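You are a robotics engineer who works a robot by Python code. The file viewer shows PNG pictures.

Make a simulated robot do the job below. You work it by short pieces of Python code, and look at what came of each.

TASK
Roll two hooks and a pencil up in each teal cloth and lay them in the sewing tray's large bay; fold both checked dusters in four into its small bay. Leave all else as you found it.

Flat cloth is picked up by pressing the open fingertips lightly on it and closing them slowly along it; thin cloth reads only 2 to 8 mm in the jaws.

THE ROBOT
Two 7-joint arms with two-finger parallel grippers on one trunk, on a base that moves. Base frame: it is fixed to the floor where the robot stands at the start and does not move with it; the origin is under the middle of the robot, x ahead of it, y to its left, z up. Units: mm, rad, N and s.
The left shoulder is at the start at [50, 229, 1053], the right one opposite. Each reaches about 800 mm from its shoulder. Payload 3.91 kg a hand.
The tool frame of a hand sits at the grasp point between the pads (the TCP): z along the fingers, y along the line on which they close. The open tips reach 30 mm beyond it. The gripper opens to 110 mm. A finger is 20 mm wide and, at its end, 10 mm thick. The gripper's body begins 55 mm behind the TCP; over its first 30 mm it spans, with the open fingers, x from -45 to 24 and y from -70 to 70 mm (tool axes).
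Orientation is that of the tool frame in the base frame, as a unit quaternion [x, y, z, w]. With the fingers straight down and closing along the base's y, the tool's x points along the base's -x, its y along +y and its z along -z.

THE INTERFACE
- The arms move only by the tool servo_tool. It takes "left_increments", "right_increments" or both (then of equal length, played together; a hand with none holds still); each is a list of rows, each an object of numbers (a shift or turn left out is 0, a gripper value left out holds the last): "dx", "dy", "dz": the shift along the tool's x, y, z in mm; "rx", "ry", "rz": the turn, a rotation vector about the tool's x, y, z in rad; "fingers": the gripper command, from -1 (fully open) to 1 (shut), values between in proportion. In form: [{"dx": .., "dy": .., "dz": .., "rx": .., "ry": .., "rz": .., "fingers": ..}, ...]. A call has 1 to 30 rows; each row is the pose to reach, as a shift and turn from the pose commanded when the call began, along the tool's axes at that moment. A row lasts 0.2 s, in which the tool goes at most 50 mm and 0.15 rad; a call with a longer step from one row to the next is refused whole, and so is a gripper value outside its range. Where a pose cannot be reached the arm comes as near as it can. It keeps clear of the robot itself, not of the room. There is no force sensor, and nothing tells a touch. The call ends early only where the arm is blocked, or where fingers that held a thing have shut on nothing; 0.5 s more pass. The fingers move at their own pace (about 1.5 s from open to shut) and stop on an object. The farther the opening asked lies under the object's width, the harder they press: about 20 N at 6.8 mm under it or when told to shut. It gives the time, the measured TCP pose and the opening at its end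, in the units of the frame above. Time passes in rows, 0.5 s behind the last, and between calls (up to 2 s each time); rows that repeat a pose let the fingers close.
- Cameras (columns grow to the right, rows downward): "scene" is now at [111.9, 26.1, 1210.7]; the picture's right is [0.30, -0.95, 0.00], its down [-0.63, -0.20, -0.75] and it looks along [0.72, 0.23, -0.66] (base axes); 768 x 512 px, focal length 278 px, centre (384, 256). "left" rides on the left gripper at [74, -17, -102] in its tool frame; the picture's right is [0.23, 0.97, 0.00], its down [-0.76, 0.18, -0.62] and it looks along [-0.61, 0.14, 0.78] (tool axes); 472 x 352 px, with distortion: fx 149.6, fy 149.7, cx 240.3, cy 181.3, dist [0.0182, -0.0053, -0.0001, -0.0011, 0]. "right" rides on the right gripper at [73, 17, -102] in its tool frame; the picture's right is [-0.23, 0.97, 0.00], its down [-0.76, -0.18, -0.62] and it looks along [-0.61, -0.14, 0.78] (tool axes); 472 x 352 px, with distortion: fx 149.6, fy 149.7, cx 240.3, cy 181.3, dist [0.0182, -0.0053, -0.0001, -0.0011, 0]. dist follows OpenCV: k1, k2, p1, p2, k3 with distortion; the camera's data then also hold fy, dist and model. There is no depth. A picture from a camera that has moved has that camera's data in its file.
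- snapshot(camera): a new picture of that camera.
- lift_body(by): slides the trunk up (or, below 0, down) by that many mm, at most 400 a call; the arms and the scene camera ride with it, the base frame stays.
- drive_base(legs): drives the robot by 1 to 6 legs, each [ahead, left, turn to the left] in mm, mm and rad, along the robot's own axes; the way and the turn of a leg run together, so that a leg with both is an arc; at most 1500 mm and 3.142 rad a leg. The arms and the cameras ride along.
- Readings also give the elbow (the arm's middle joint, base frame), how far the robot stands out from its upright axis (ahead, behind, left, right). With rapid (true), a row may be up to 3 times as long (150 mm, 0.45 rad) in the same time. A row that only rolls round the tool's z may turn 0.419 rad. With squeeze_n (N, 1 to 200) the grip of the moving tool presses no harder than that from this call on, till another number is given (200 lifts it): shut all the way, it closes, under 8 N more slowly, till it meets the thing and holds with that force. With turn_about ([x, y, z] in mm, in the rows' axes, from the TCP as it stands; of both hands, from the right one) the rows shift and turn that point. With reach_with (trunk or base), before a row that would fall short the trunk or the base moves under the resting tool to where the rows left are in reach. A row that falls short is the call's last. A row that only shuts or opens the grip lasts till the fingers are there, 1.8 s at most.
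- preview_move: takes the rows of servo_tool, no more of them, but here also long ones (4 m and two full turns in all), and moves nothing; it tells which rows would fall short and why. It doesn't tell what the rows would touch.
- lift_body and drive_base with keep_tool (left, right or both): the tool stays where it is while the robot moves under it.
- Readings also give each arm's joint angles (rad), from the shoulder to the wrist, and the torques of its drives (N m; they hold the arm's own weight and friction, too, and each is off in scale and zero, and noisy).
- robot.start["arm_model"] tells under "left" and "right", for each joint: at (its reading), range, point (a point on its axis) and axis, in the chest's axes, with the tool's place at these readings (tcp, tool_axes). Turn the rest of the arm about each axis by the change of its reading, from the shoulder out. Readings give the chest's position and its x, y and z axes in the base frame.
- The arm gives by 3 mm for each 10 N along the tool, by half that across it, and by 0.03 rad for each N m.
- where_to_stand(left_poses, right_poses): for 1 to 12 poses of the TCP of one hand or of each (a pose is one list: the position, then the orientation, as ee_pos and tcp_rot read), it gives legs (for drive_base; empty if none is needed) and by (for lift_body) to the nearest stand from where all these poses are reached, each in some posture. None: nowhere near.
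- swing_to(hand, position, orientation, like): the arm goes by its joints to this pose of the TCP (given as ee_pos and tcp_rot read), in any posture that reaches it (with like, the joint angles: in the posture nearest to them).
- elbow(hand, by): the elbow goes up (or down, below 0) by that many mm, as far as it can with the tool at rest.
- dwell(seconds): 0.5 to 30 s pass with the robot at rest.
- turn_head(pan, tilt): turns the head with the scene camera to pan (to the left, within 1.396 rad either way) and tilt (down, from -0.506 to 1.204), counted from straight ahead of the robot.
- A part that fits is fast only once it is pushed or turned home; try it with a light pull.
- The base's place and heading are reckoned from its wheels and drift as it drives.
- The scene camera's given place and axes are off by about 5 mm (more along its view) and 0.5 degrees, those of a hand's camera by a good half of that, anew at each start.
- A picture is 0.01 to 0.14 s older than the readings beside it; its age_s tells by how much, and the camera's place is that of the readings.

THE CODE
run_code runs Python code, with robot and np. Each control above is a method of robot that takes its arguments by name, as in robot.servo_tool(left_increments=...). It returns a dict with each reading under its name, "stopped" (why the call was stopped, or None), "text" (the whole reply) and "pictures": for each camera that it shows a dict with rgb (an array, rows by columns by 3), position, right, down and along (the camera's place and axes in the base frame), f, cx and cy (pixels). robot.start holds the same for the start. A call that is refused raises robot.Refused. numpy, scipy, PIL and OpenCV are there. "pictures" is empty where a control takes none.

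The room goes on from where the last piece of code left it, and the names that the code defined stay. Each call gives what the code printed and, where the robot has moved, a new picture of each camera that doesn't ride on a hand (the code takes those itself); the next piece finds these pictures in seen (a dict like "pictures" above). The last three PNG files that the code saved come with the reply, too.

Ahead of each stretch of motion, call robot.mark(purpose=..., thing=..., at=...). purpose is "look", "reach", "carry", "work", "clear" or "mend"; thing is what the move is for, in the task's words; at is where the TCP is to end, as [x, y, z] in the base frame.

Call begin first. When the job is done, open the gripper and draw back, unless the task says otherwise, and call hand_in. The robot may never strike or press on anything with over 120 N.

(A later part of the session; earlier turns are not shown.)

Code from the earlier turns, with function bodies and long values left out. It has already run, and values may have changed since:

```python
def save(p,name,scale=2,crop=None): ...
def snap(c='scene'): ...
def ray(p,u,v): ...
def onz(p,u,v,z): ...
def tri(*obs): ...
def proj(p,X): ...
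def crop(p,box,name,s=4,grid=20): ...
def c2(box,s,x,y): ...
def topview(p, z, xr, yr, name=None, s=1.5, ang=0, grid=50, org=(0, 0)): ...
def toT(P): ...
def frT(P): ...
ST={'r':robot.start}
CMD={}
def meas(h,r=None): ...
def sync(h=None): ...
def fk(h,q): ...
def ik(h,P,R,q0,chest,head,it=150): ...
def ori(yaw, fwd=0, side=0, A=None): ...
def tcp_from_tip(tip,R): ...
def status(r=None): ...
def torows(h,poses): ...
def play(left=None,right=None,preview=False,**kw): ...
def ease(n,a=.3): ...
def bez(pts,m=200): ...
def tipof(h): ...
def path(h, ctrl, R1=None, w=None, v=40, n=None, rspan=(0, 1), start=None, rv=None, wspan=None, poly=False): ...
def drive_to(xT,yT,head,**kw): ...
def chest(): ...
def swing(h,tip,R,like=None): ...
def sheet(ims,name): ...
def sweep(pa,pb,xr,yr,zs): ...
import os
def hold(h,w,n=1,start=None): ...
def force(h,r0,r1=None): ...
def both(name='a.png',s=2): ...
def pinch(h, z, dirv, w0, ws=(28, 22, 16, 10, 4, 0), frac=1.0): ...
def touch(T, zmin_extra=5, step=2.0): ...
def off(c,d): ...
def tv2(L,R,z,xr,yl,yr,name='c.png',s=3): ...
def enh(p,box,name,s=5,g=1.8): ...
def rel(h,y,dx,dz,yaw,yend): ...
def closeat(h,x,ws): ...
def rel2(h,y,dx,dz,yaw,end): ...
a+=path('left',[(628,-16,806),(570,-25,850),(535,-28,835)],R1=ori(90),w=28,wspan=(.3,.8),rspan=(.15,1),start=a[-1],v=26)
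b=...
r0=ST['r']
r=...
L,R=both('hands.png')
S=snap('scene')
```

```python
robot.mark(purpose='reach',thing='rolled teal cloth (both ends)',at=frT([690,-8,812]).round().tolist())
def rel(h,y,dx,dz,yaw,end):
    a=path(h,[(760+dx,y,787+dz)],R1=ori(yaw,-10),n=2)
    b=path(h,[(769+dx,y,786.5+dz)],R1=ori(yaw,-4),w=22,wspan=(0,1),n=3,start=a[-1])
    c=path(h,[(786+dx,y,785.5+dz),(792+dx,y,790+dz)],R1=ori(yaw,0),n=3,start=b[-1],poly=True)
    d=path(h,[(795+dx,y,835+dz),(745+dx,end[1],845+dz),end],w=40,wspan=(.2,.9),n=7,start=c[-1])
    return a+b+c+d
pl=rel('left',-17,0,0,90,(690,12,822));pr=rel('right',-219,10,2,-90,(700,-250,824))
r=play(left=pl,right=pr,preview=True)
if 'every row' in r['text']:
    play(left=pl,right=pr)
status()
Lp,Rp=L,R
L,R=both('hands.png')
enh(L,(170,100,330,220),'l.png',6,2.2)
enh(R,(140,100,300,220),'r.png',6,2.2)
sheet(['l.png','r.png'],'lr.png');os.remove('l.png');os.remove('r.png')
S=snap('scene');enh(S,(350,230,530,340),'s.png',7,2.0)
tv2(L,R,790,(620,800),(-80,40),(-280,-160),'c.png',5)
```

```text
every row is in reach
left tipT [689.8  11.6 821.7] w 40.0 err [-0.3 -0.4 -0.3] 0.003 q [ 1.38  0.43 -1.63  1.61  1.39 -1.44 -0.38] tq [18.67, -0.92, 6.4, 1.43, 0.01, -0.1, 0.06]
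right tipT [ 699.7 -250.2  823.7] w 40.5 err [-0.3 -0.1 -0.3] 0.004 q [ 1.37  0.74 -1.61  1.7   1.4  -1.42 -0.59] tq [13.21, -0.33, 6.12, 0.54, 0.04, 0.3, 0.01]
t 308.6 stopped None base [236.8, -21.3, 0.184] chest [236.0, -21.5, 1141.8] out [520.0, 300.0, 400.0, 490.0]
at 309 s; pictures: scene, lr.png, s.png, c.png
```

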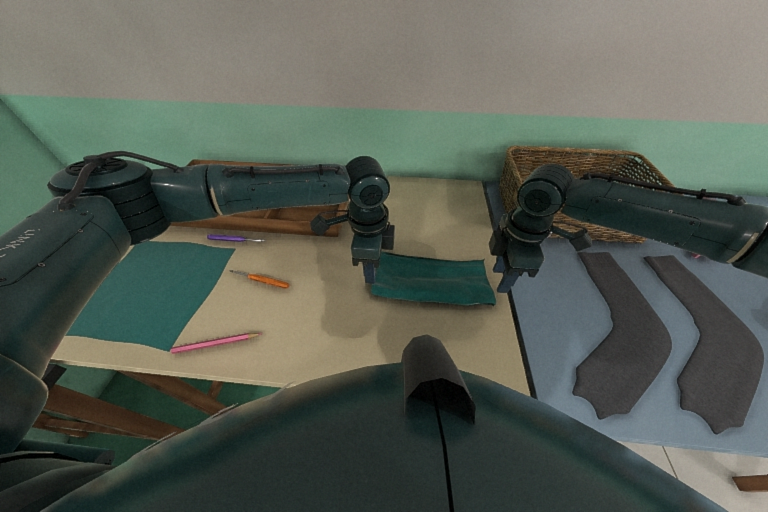

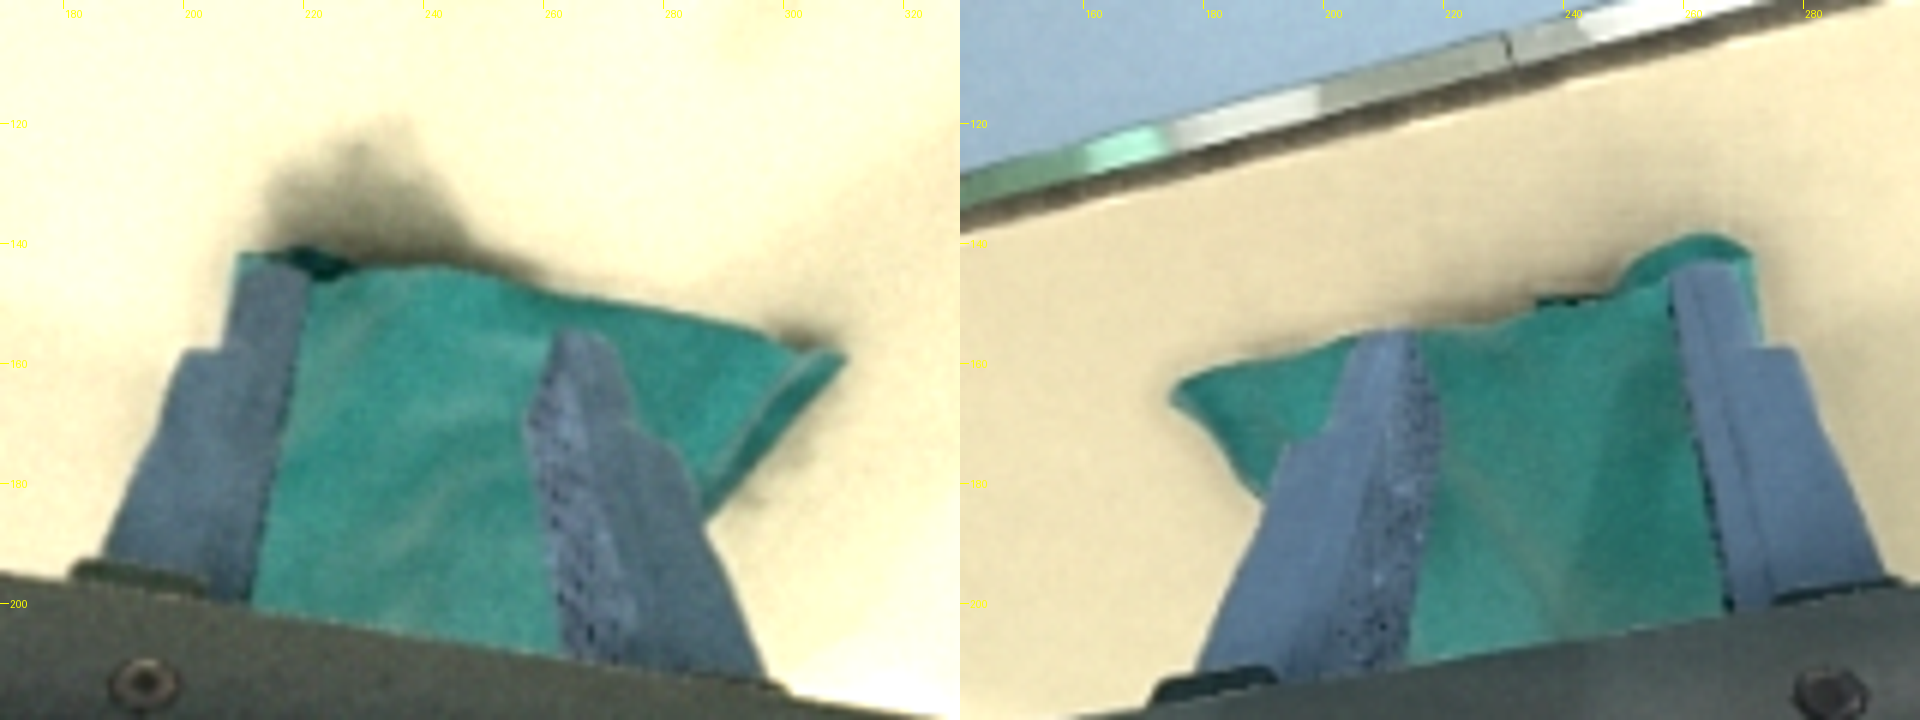

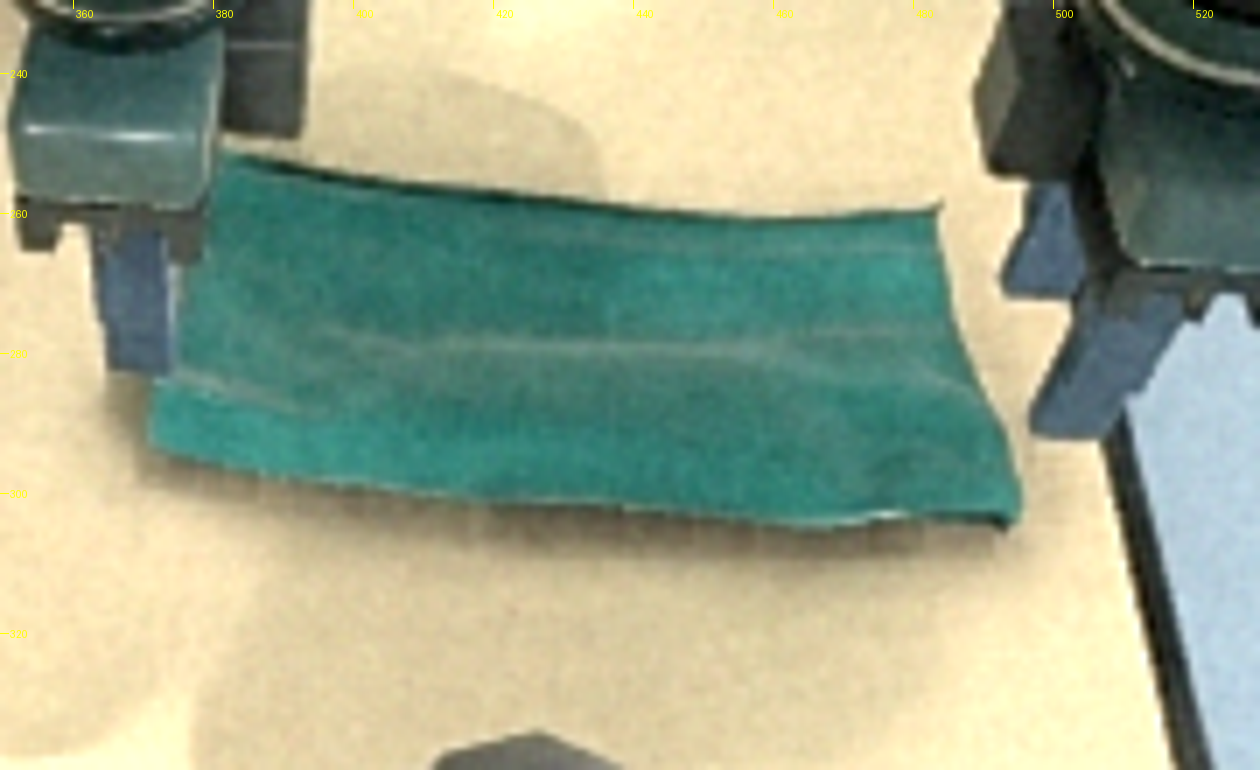

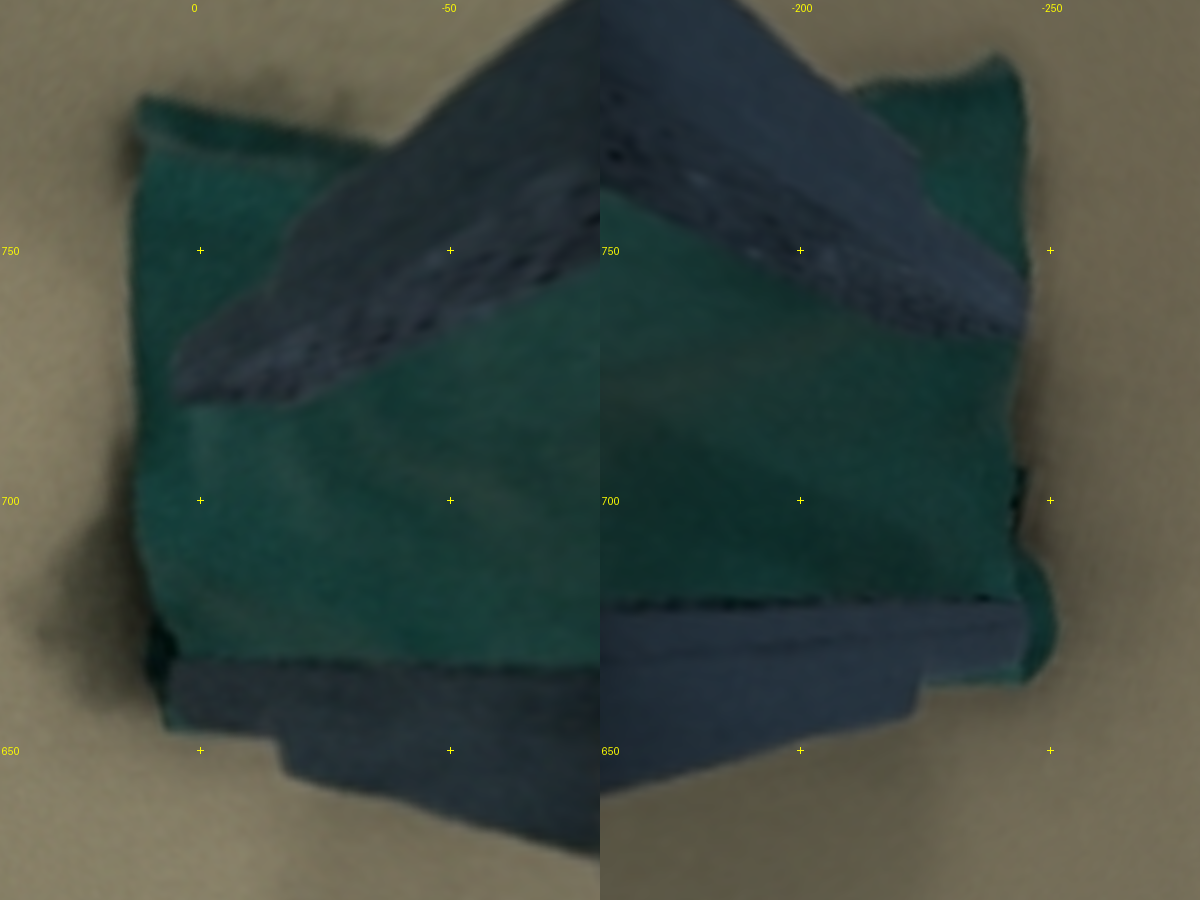

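```python
r0=ST['r']
pl=path('left',[(687,-14,826),(687,-14,815),(687,-14,779.5)],R1=ori(90,-5),w=34,n=7,rspan=(0,.5))
pr=path('right',[(705,-223,828),(705,-223,817),(705,-223,781.5)],R1=ori(-90,-5),w=36,n=7,rspan=(0,.5))
play(left=pl,right=pr)
print(force('left',r0),force('right',r0));status()
L0,R0=snap('left'),snap('right')
enh(L0,(170,100,330,220),'l.png',6,2.2)
enh(R0,(140,100,300,220),'r.png',6,2.2)
sheet(['l.png','r.png'],'lr0.png');os.remove('l.png');os.remove('r.png')
S=snap('scene');enh(S,(350,230,530,340),'s.png',7,2.0)
```

```text
[-0.1 -1.5 -7.8] [ 0.6  0.9 -7.6]
left tipT [687.  -14.1 781.7] w 33.5 err [-0.1 -0.2  2.2] 0.005 q [ 1.31  0.31 -1.66  1.43  1.42 -1.41 -0.44] tq [15.33, -1.1, 4.5, 0.8, 0.08, 0.26, 0.03]
right tipT [ 704.7 -223.2  784.8] w 36.0 err [-0.6  0.   3.3] 0.012 q [ 1.3   0.6  -1.62  1.52  1.42 -1.41 -0.63] tq [11.22, -0.11, 3.82, 0.55, -0.03, 0.68, 0.09]
t 310.5 stopped None base [236.8, -21.3, 0.184] chest [234.9, -21.7, 1142.6] out [540.0, 300.0, 370.0, 450.0]
at 310 s; pictures: scene, lr0.png, s.png
```

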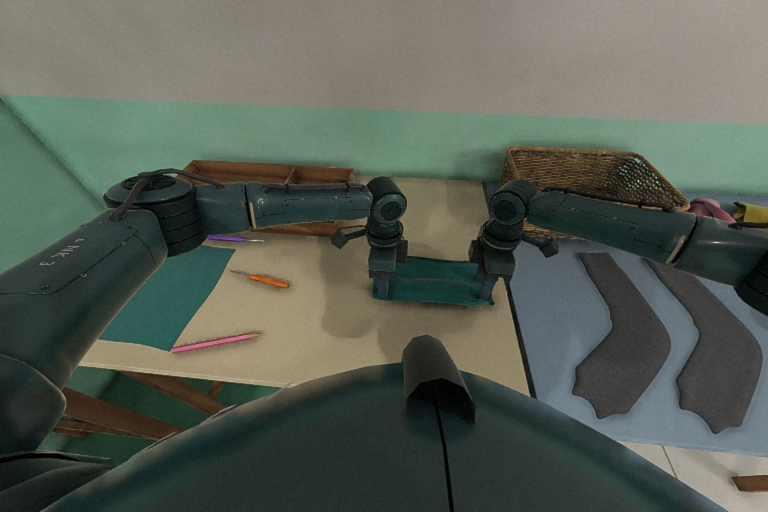

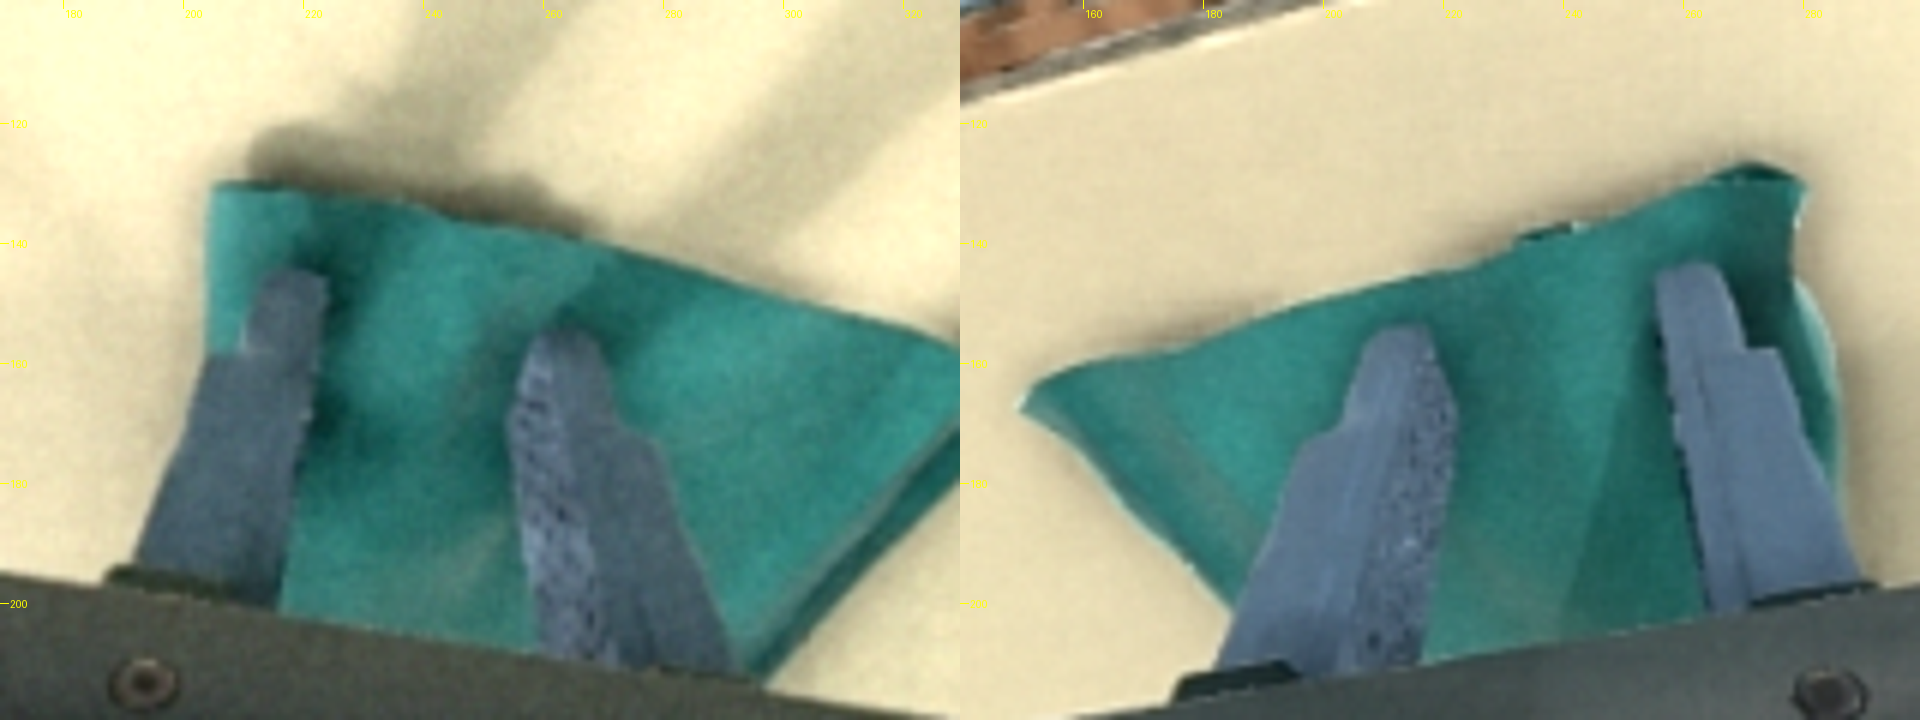

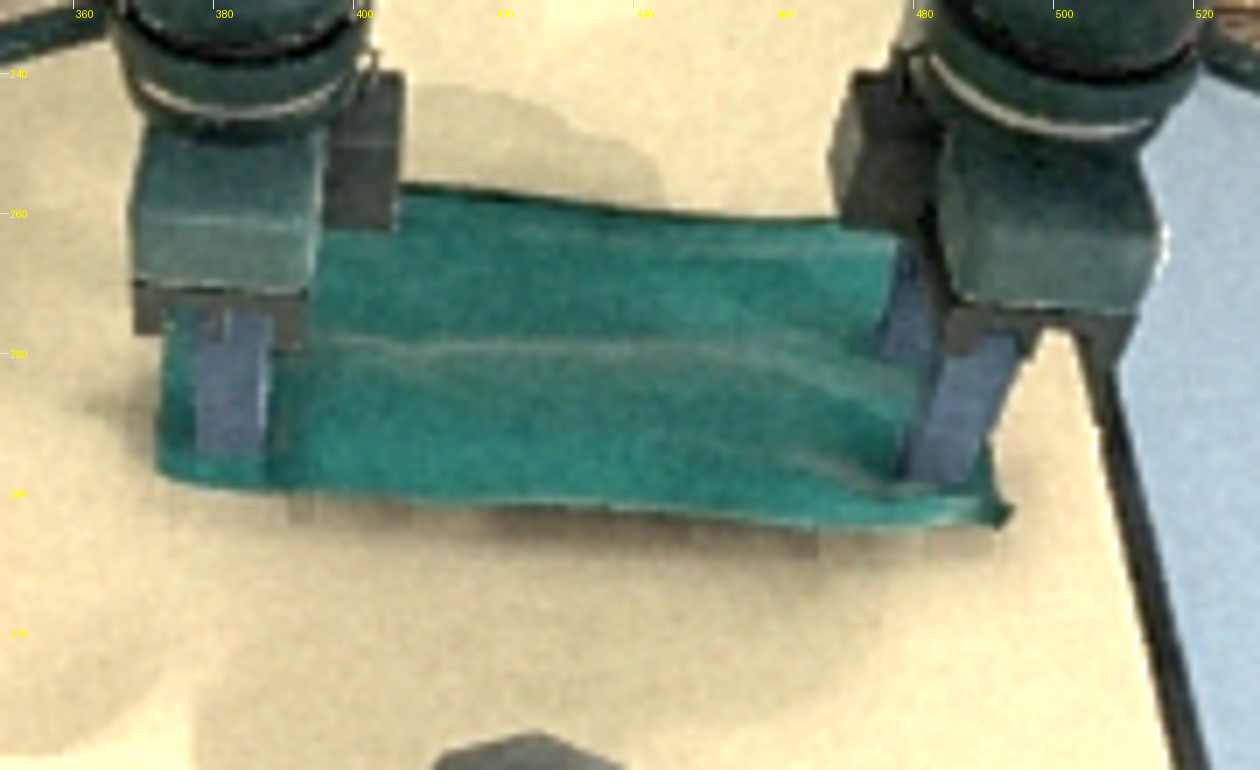

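```python
d=(-np.cos(np.radians(5)),0,np.sin(np.radians(5)))
def purse(h,z,d,w0,ws,wf=7):
    t0=tipof(h);R=CMD[h][1];t0[2]=z;out=[]
    for w in ws:
        t=t0+np.array(d,float)*(w0-max(w,wf))/2;out.append((tcp_from_tip(frT(t),R),R,w))
    return out
play(left=purse('left',780,d,34,(28,22,16,10,0,0)),right=purse('right',782.5,d,36,(29,22,16,10,0,0)),squeeze_n=10)
status()
L,R=both('hands.png')
enh(L,(200,110,300,200),'l.png',9,2.2)
enh(R,(180,110,280,200),'r.png',9,2.2)
sheet(['l.png','r.png'],'lr.png');os.remove('l.png');os.remove('r.png')
S=snap('scene');enh(S,(350,230,530,340),'s.png',7,2.0)
```

```text
left tipT [673.8 -14.3 781.5] w 8.0 err [ 0.2 -0.2  0.3] 0.005 q [ 1.31  0.33 -1.66  1.49  1.41 -1.41 -0.4 ] tq [17.76, 0.11, 4.64, 1.72, -0.03, -0.05, 0.17]
right tipT [ 690.6 -223.1  783.9] w 2.8 err [-0.   0.   0.2] 0.004 q [ 1.29  0.63 -1.62  1.59  1.41 -1.41 -0.6 ] tq [12.97, 0.51, 5.58, 1.61, -0.05, 0.01, 0.09]
t 312.1 stopped None base [236.8, -21.3, 0.184] chest [235.9, -21.7, 1142.3] out [530.0, 300.0, 370.0, 460.0]
at 312 s; pictures: scene, hands.png, lr.png, s.png
```

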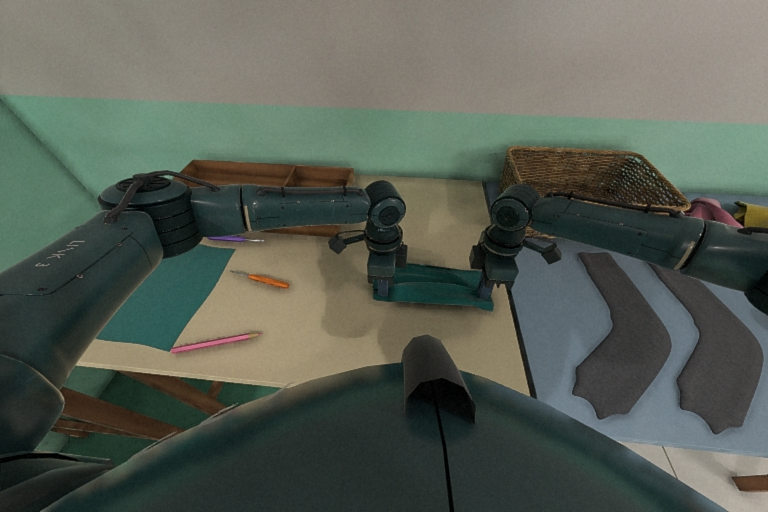

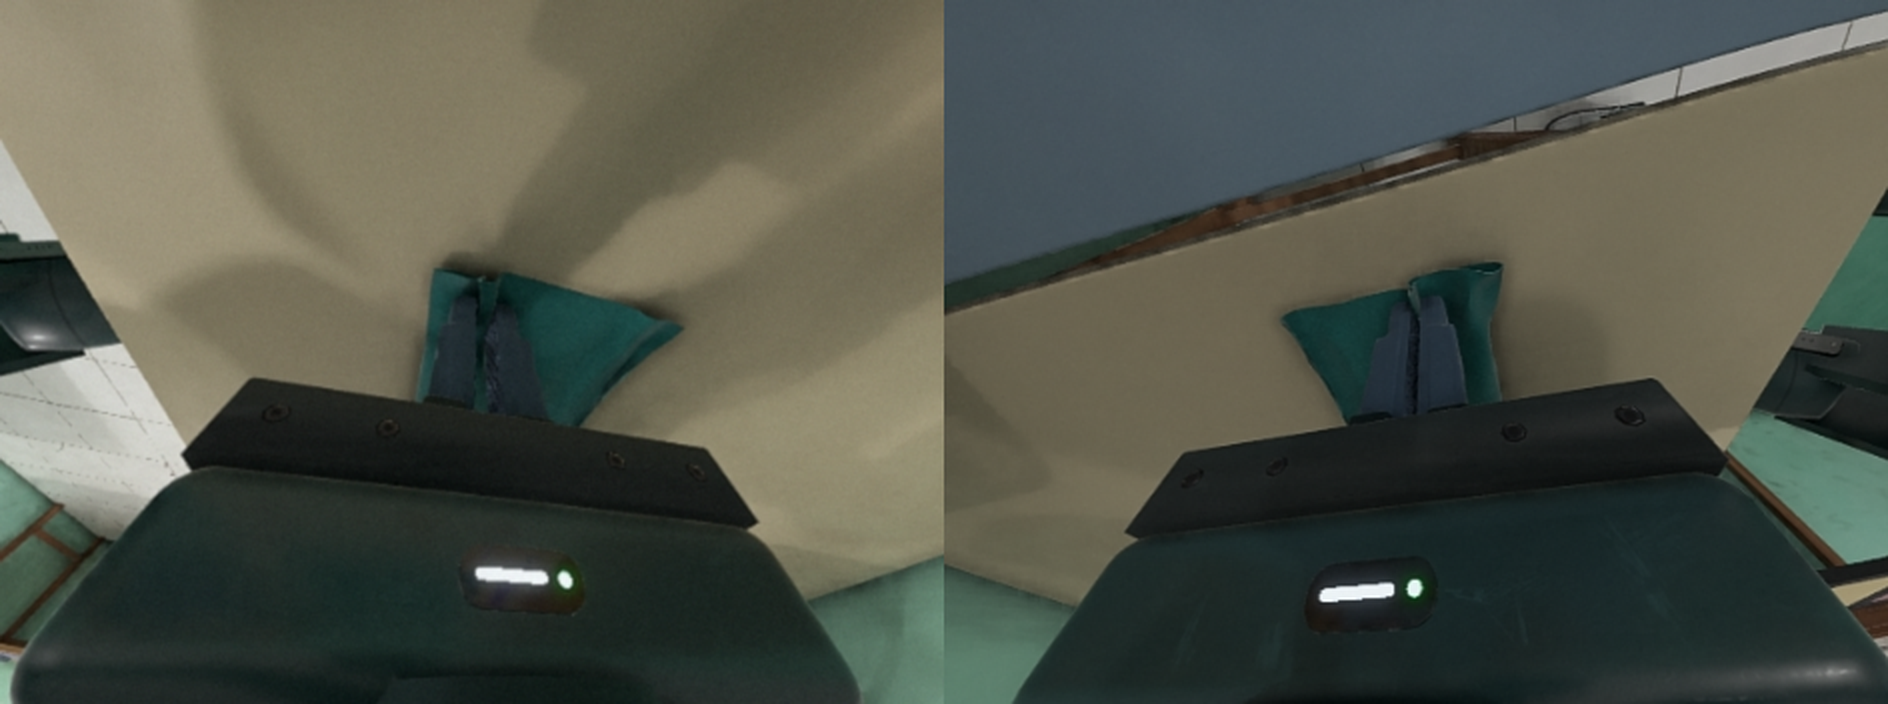

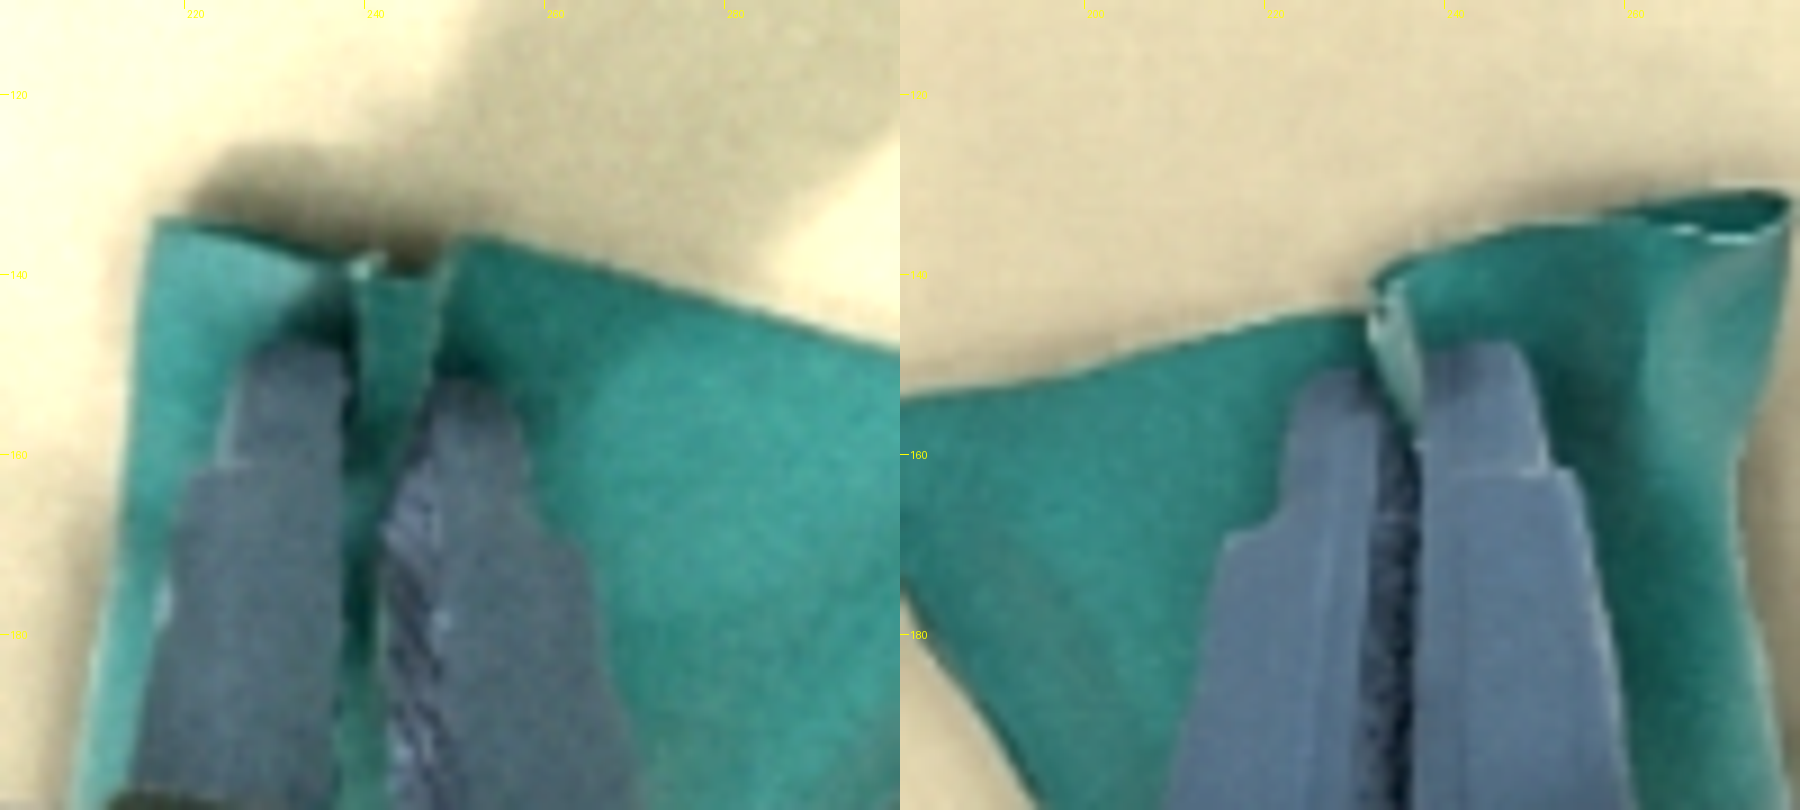

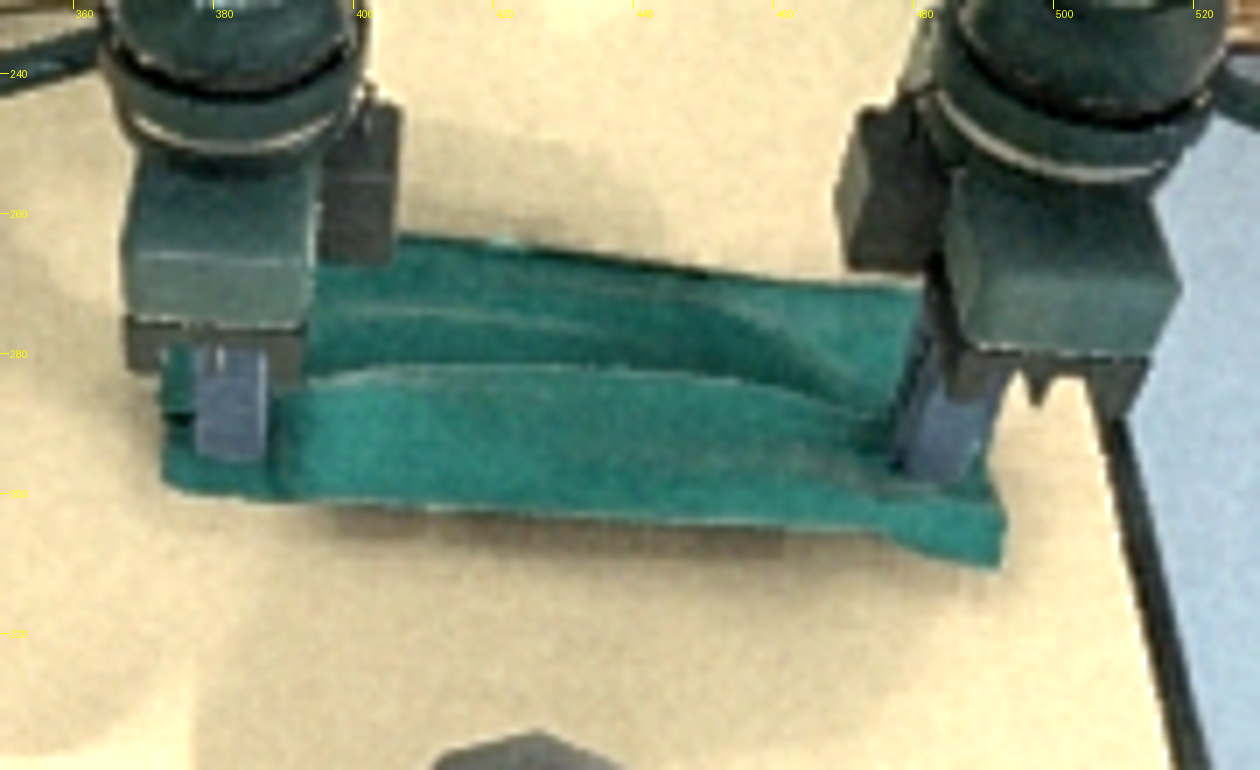

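```python
robot.mark(purpose='carry',thing='rolled teal cloth',at=frT([672,-13,840]).round().tolist())
play(left=path('left',[(672,-13,809)],R1=ori(90),n=5),right=path('right',[(686,-224,811)],R1=ori(-90),n=5))
status()
L,R=both('hands.png')
enh(L,(190,110,300,210),'l.png',9,2.2)
enh(R,(180,110,290,210),'r.png',9,2.2)
sheet(['l.png','r.png'],'lr.png');os.remove('l.png');os.remove('r.png')
S=snap('scene');enh(S,(350,230,530,340),'s.png',7,2.0)
```

```text
left tipT [672.5 -13.2 808.5] w 7.5 err [ 0.4 -0.2 -0.5] 0.004 q [ 1.35  0.38 -1.65  1.63  1.35 -1.42 -0.3 ] tq [18.72, -0.66, 6.02, 0.94, 0.02, -0.08, 0.04]
right tipT [ 686.  -223.8  810.8] w 2.8 err [-0.1  0.2 -0.2] 0.004 q [ 1.35  0.7  -1.63  1.73  1.37 -1.4  -0.5 ] tq [13.28, 0.46, 6.32, 0.84, -0.15, 0.27, 0.02]
t 313.6 stopped None base [236.8, -21.3, 0.184] chest [236.1, -21.5, 1141.9] out [510.0, 300.0, 380.0, 480.0]
at 314 s; pictures: scene, hands.png, lr.png, s.png
```

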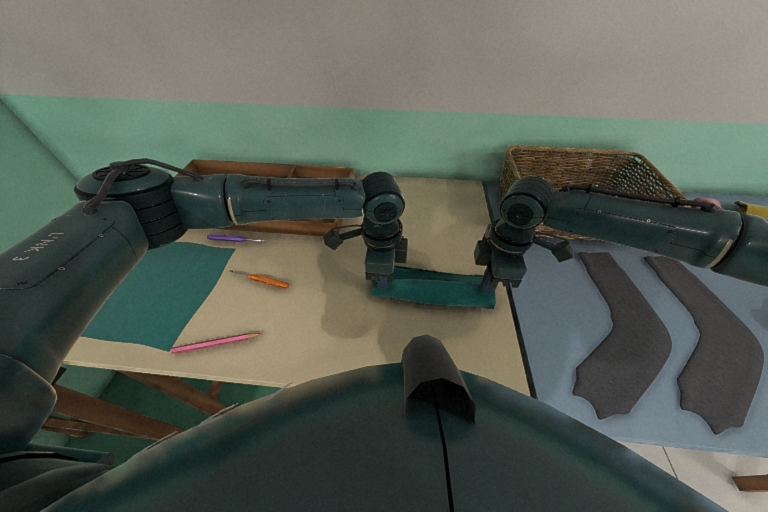

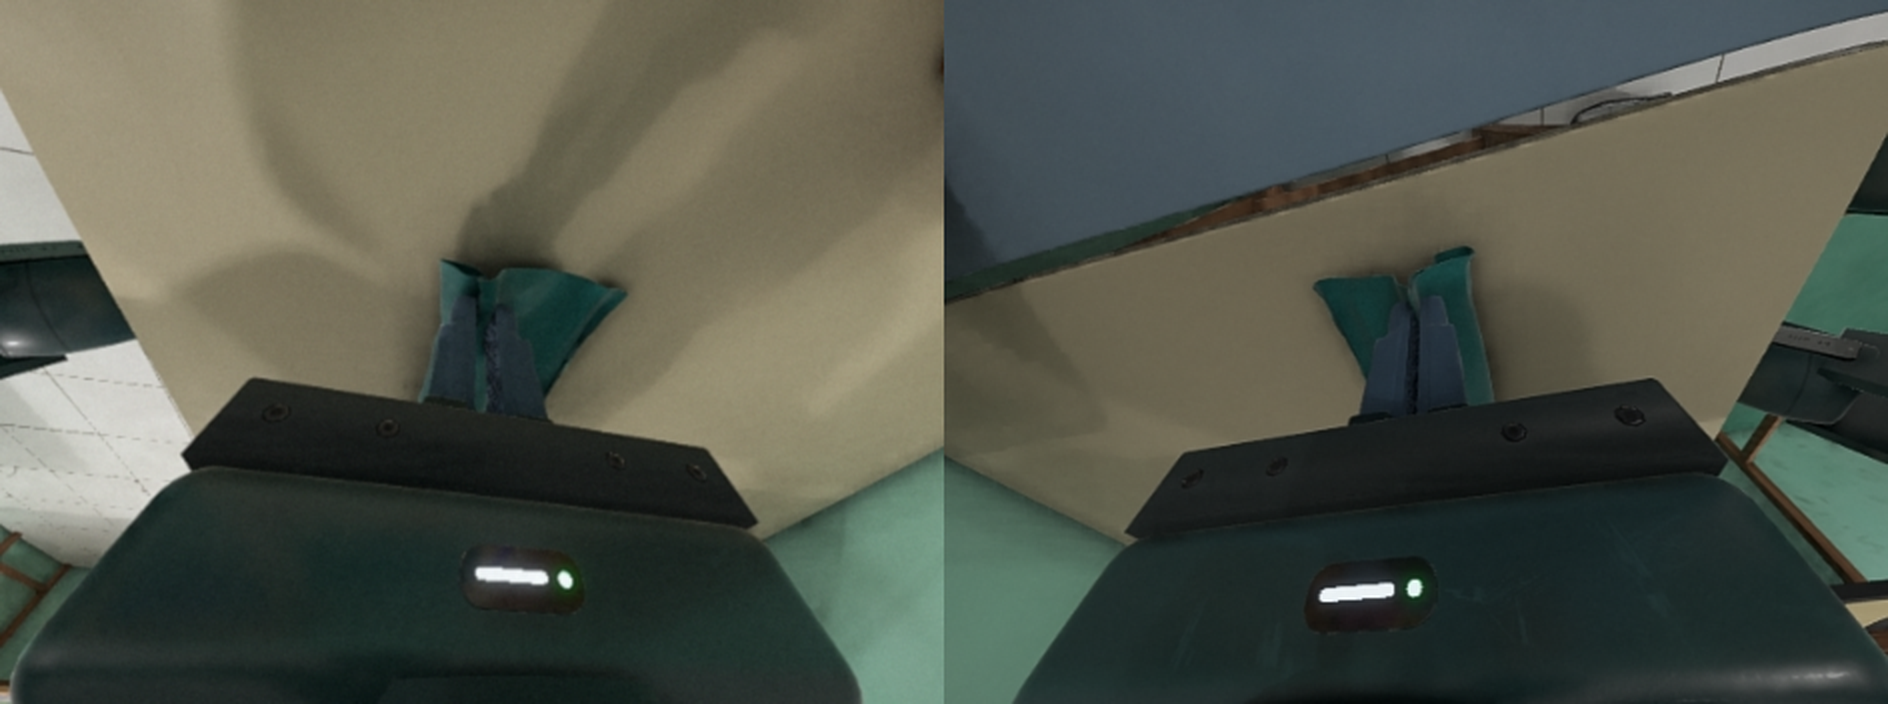

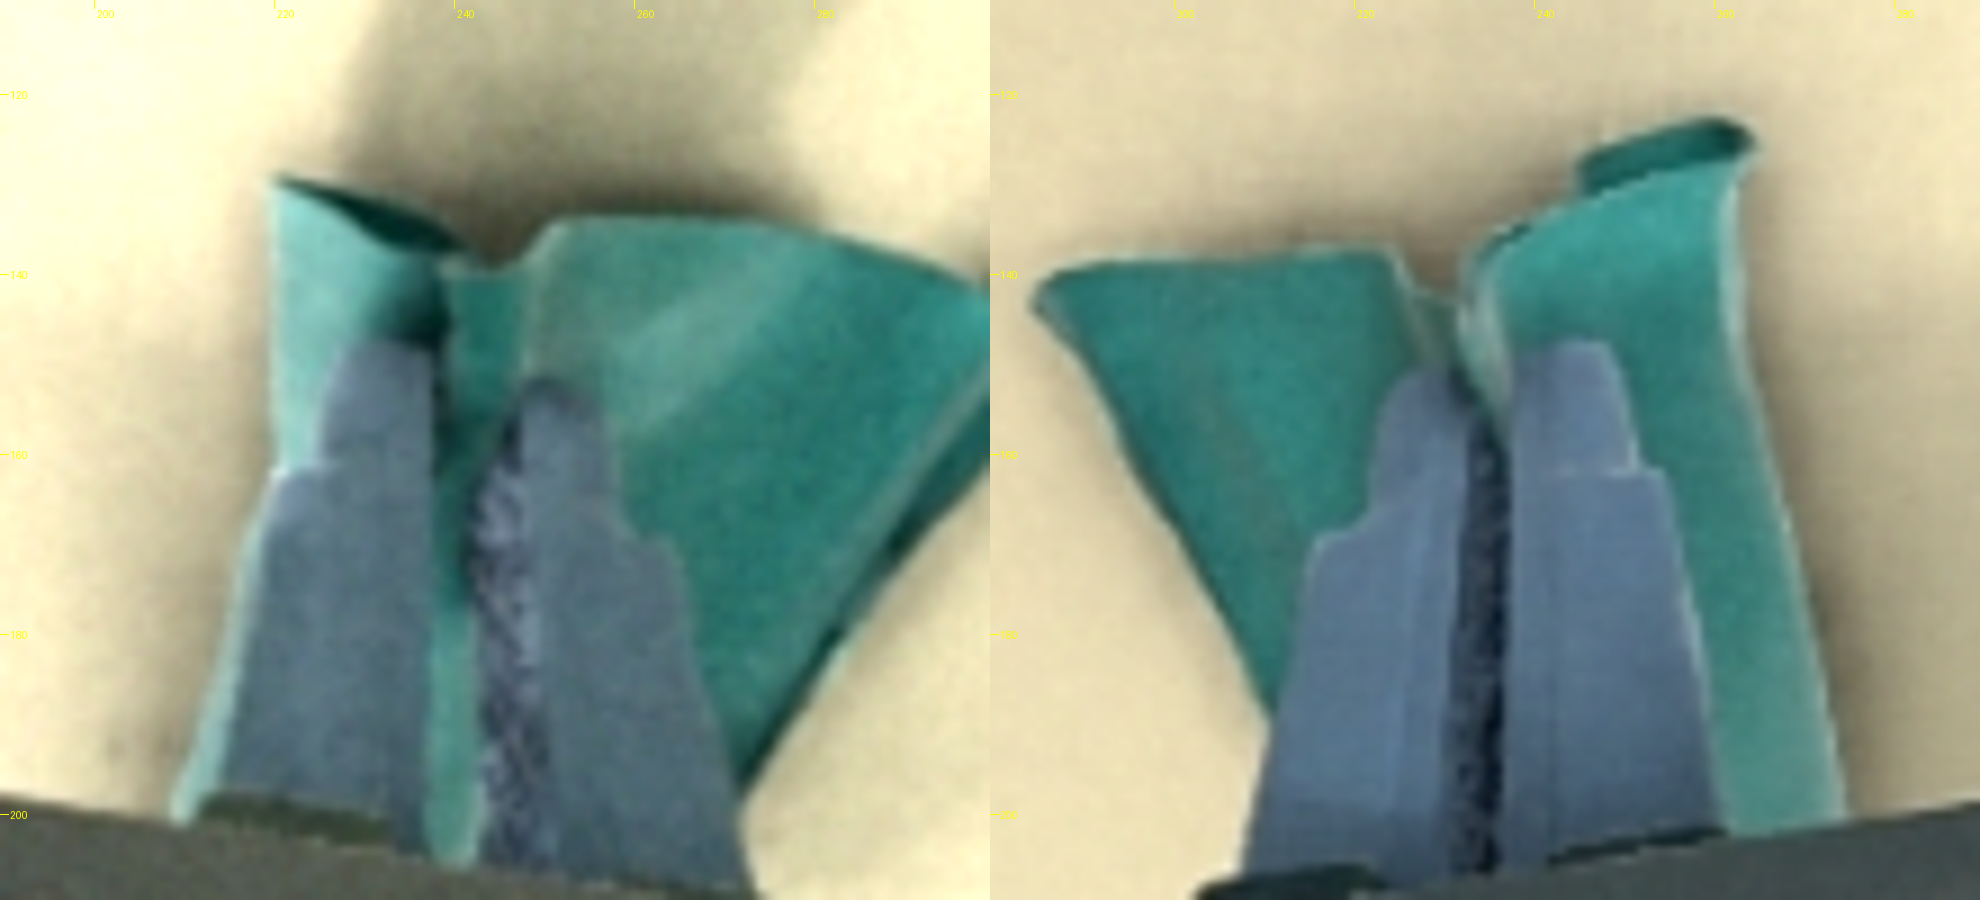

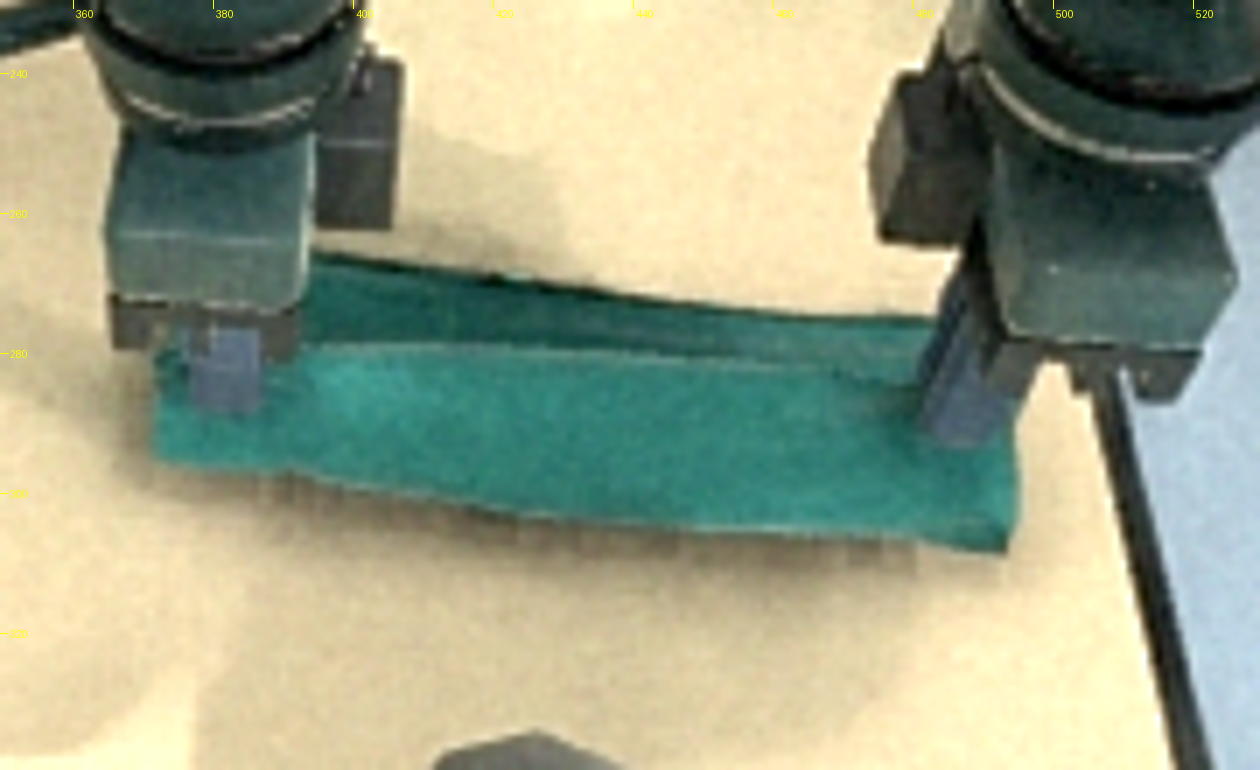

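```python
for n,a,b in [('R near fold',(R,263.5,125),(S,493,308)),('L near fold',(L,220,129),(S,371.5,295.5))]:
    x,e=tri(a,b);print(n,toT(x).round(1),e)
for z in (786,795,805): print(z,toT(onz(R,263.5,125,z)).round(),toT(onz(R,245,128,z)).round(),toT(onz(R,255,123,z)).round(),'|',toT(onz(S,493,308,z)).round(),toT(onz(S,440,304,z)).round())
enh(R,(220,112,280,162),'r.png',16,2.6)
enh(S,(450,270,510,320),'s.png',16,2.2)
```

```text
R near fold [ 656.3 -244.4  790.7] [1.3, 1.3]
L near fold [649.4   6.8 803.1] [2.7, 2.7]
786 [ 657. -242.  786.] [ 676. -243.  786.] [ 665. -246.  786.] | [ 658. -247.  786.] [ 656. -138.  786.]
795 [ 658. -245.  795.] [ 676. -246.  795.] [ 665. -249.  795.] | [ 652. -244.  795.] [ 651. -137.  795.]
805 [ 658. -248.  805.] [ 675. -250.  805.] [ 665. -252.  805.] | [ 646. -240.  805.] [ 644. -135.  805.]
at 314 s; pictures: r.png, s.png
```

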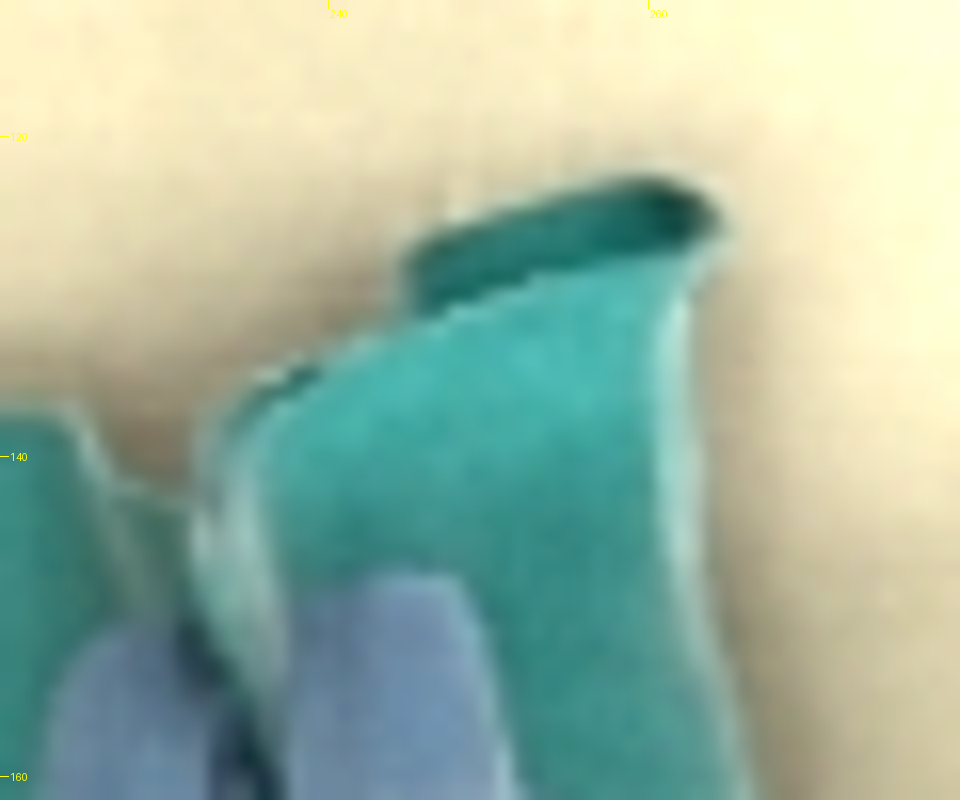

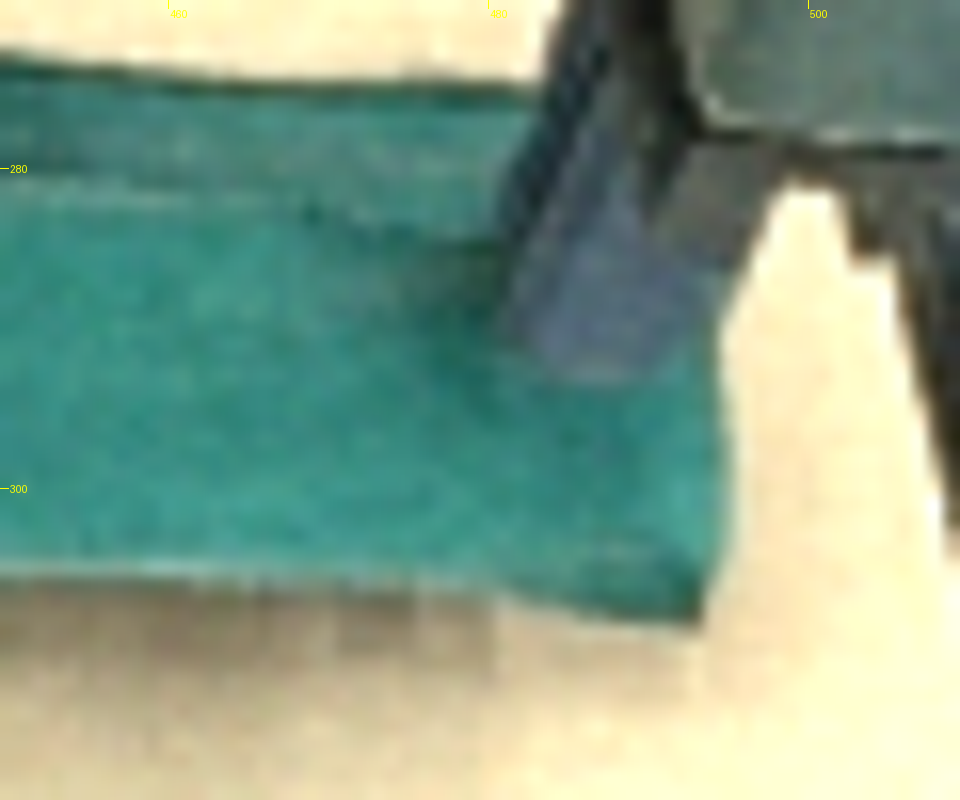

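```python
Rq,Lq,Sq=R,L,S
play(left=path('left',[(670,-13,827)],n=4),right=path('right',[(680,-224,835)],n=4))
status()
L,R=both('hands.png')
enh(L,(190,110,300,210),'l.png',9,2.2)
enh(R,(180,110,290,210),'r.png',9,2.2)
sheet(['l.png','r.png'],'lr.png');os.remove('l.png');os.remove('r.png')
S=snap('scene');enh(S,(350,230,530,340),'s.png',7,2.0)
```

```text
left tipT [670.3 -13.7 826.4] w 7.5 err [ 0.2 -0.7 -0.6] 0.004 q [ 1.38  0.38 -1.63  1.66  1.38 -1.46 -0.29] tq [19.78, 0.46, 6.54, 1.35, 0.04, -0.2, 0.16]
right tipT [ 680.2 -224.6  834.3] w 2.8 err [ 0.1 -0.6 -0.7] 0.004 q [ 1.38  0.72 -1.61  1.78  1.4  -1.44 -0.48] tq [13.36, -0.31, 6.42, 0.51, 0.0, 0.15, 0.0]
t 314.7 stopped None base [236.8, -21.3, 0.184] chest [236.1, -21.5, 1142.0] out [500.0, 300.0, 380.0, 480.0]
at 315 s; pictures: scene, hands.png, lr.png, s.png
```

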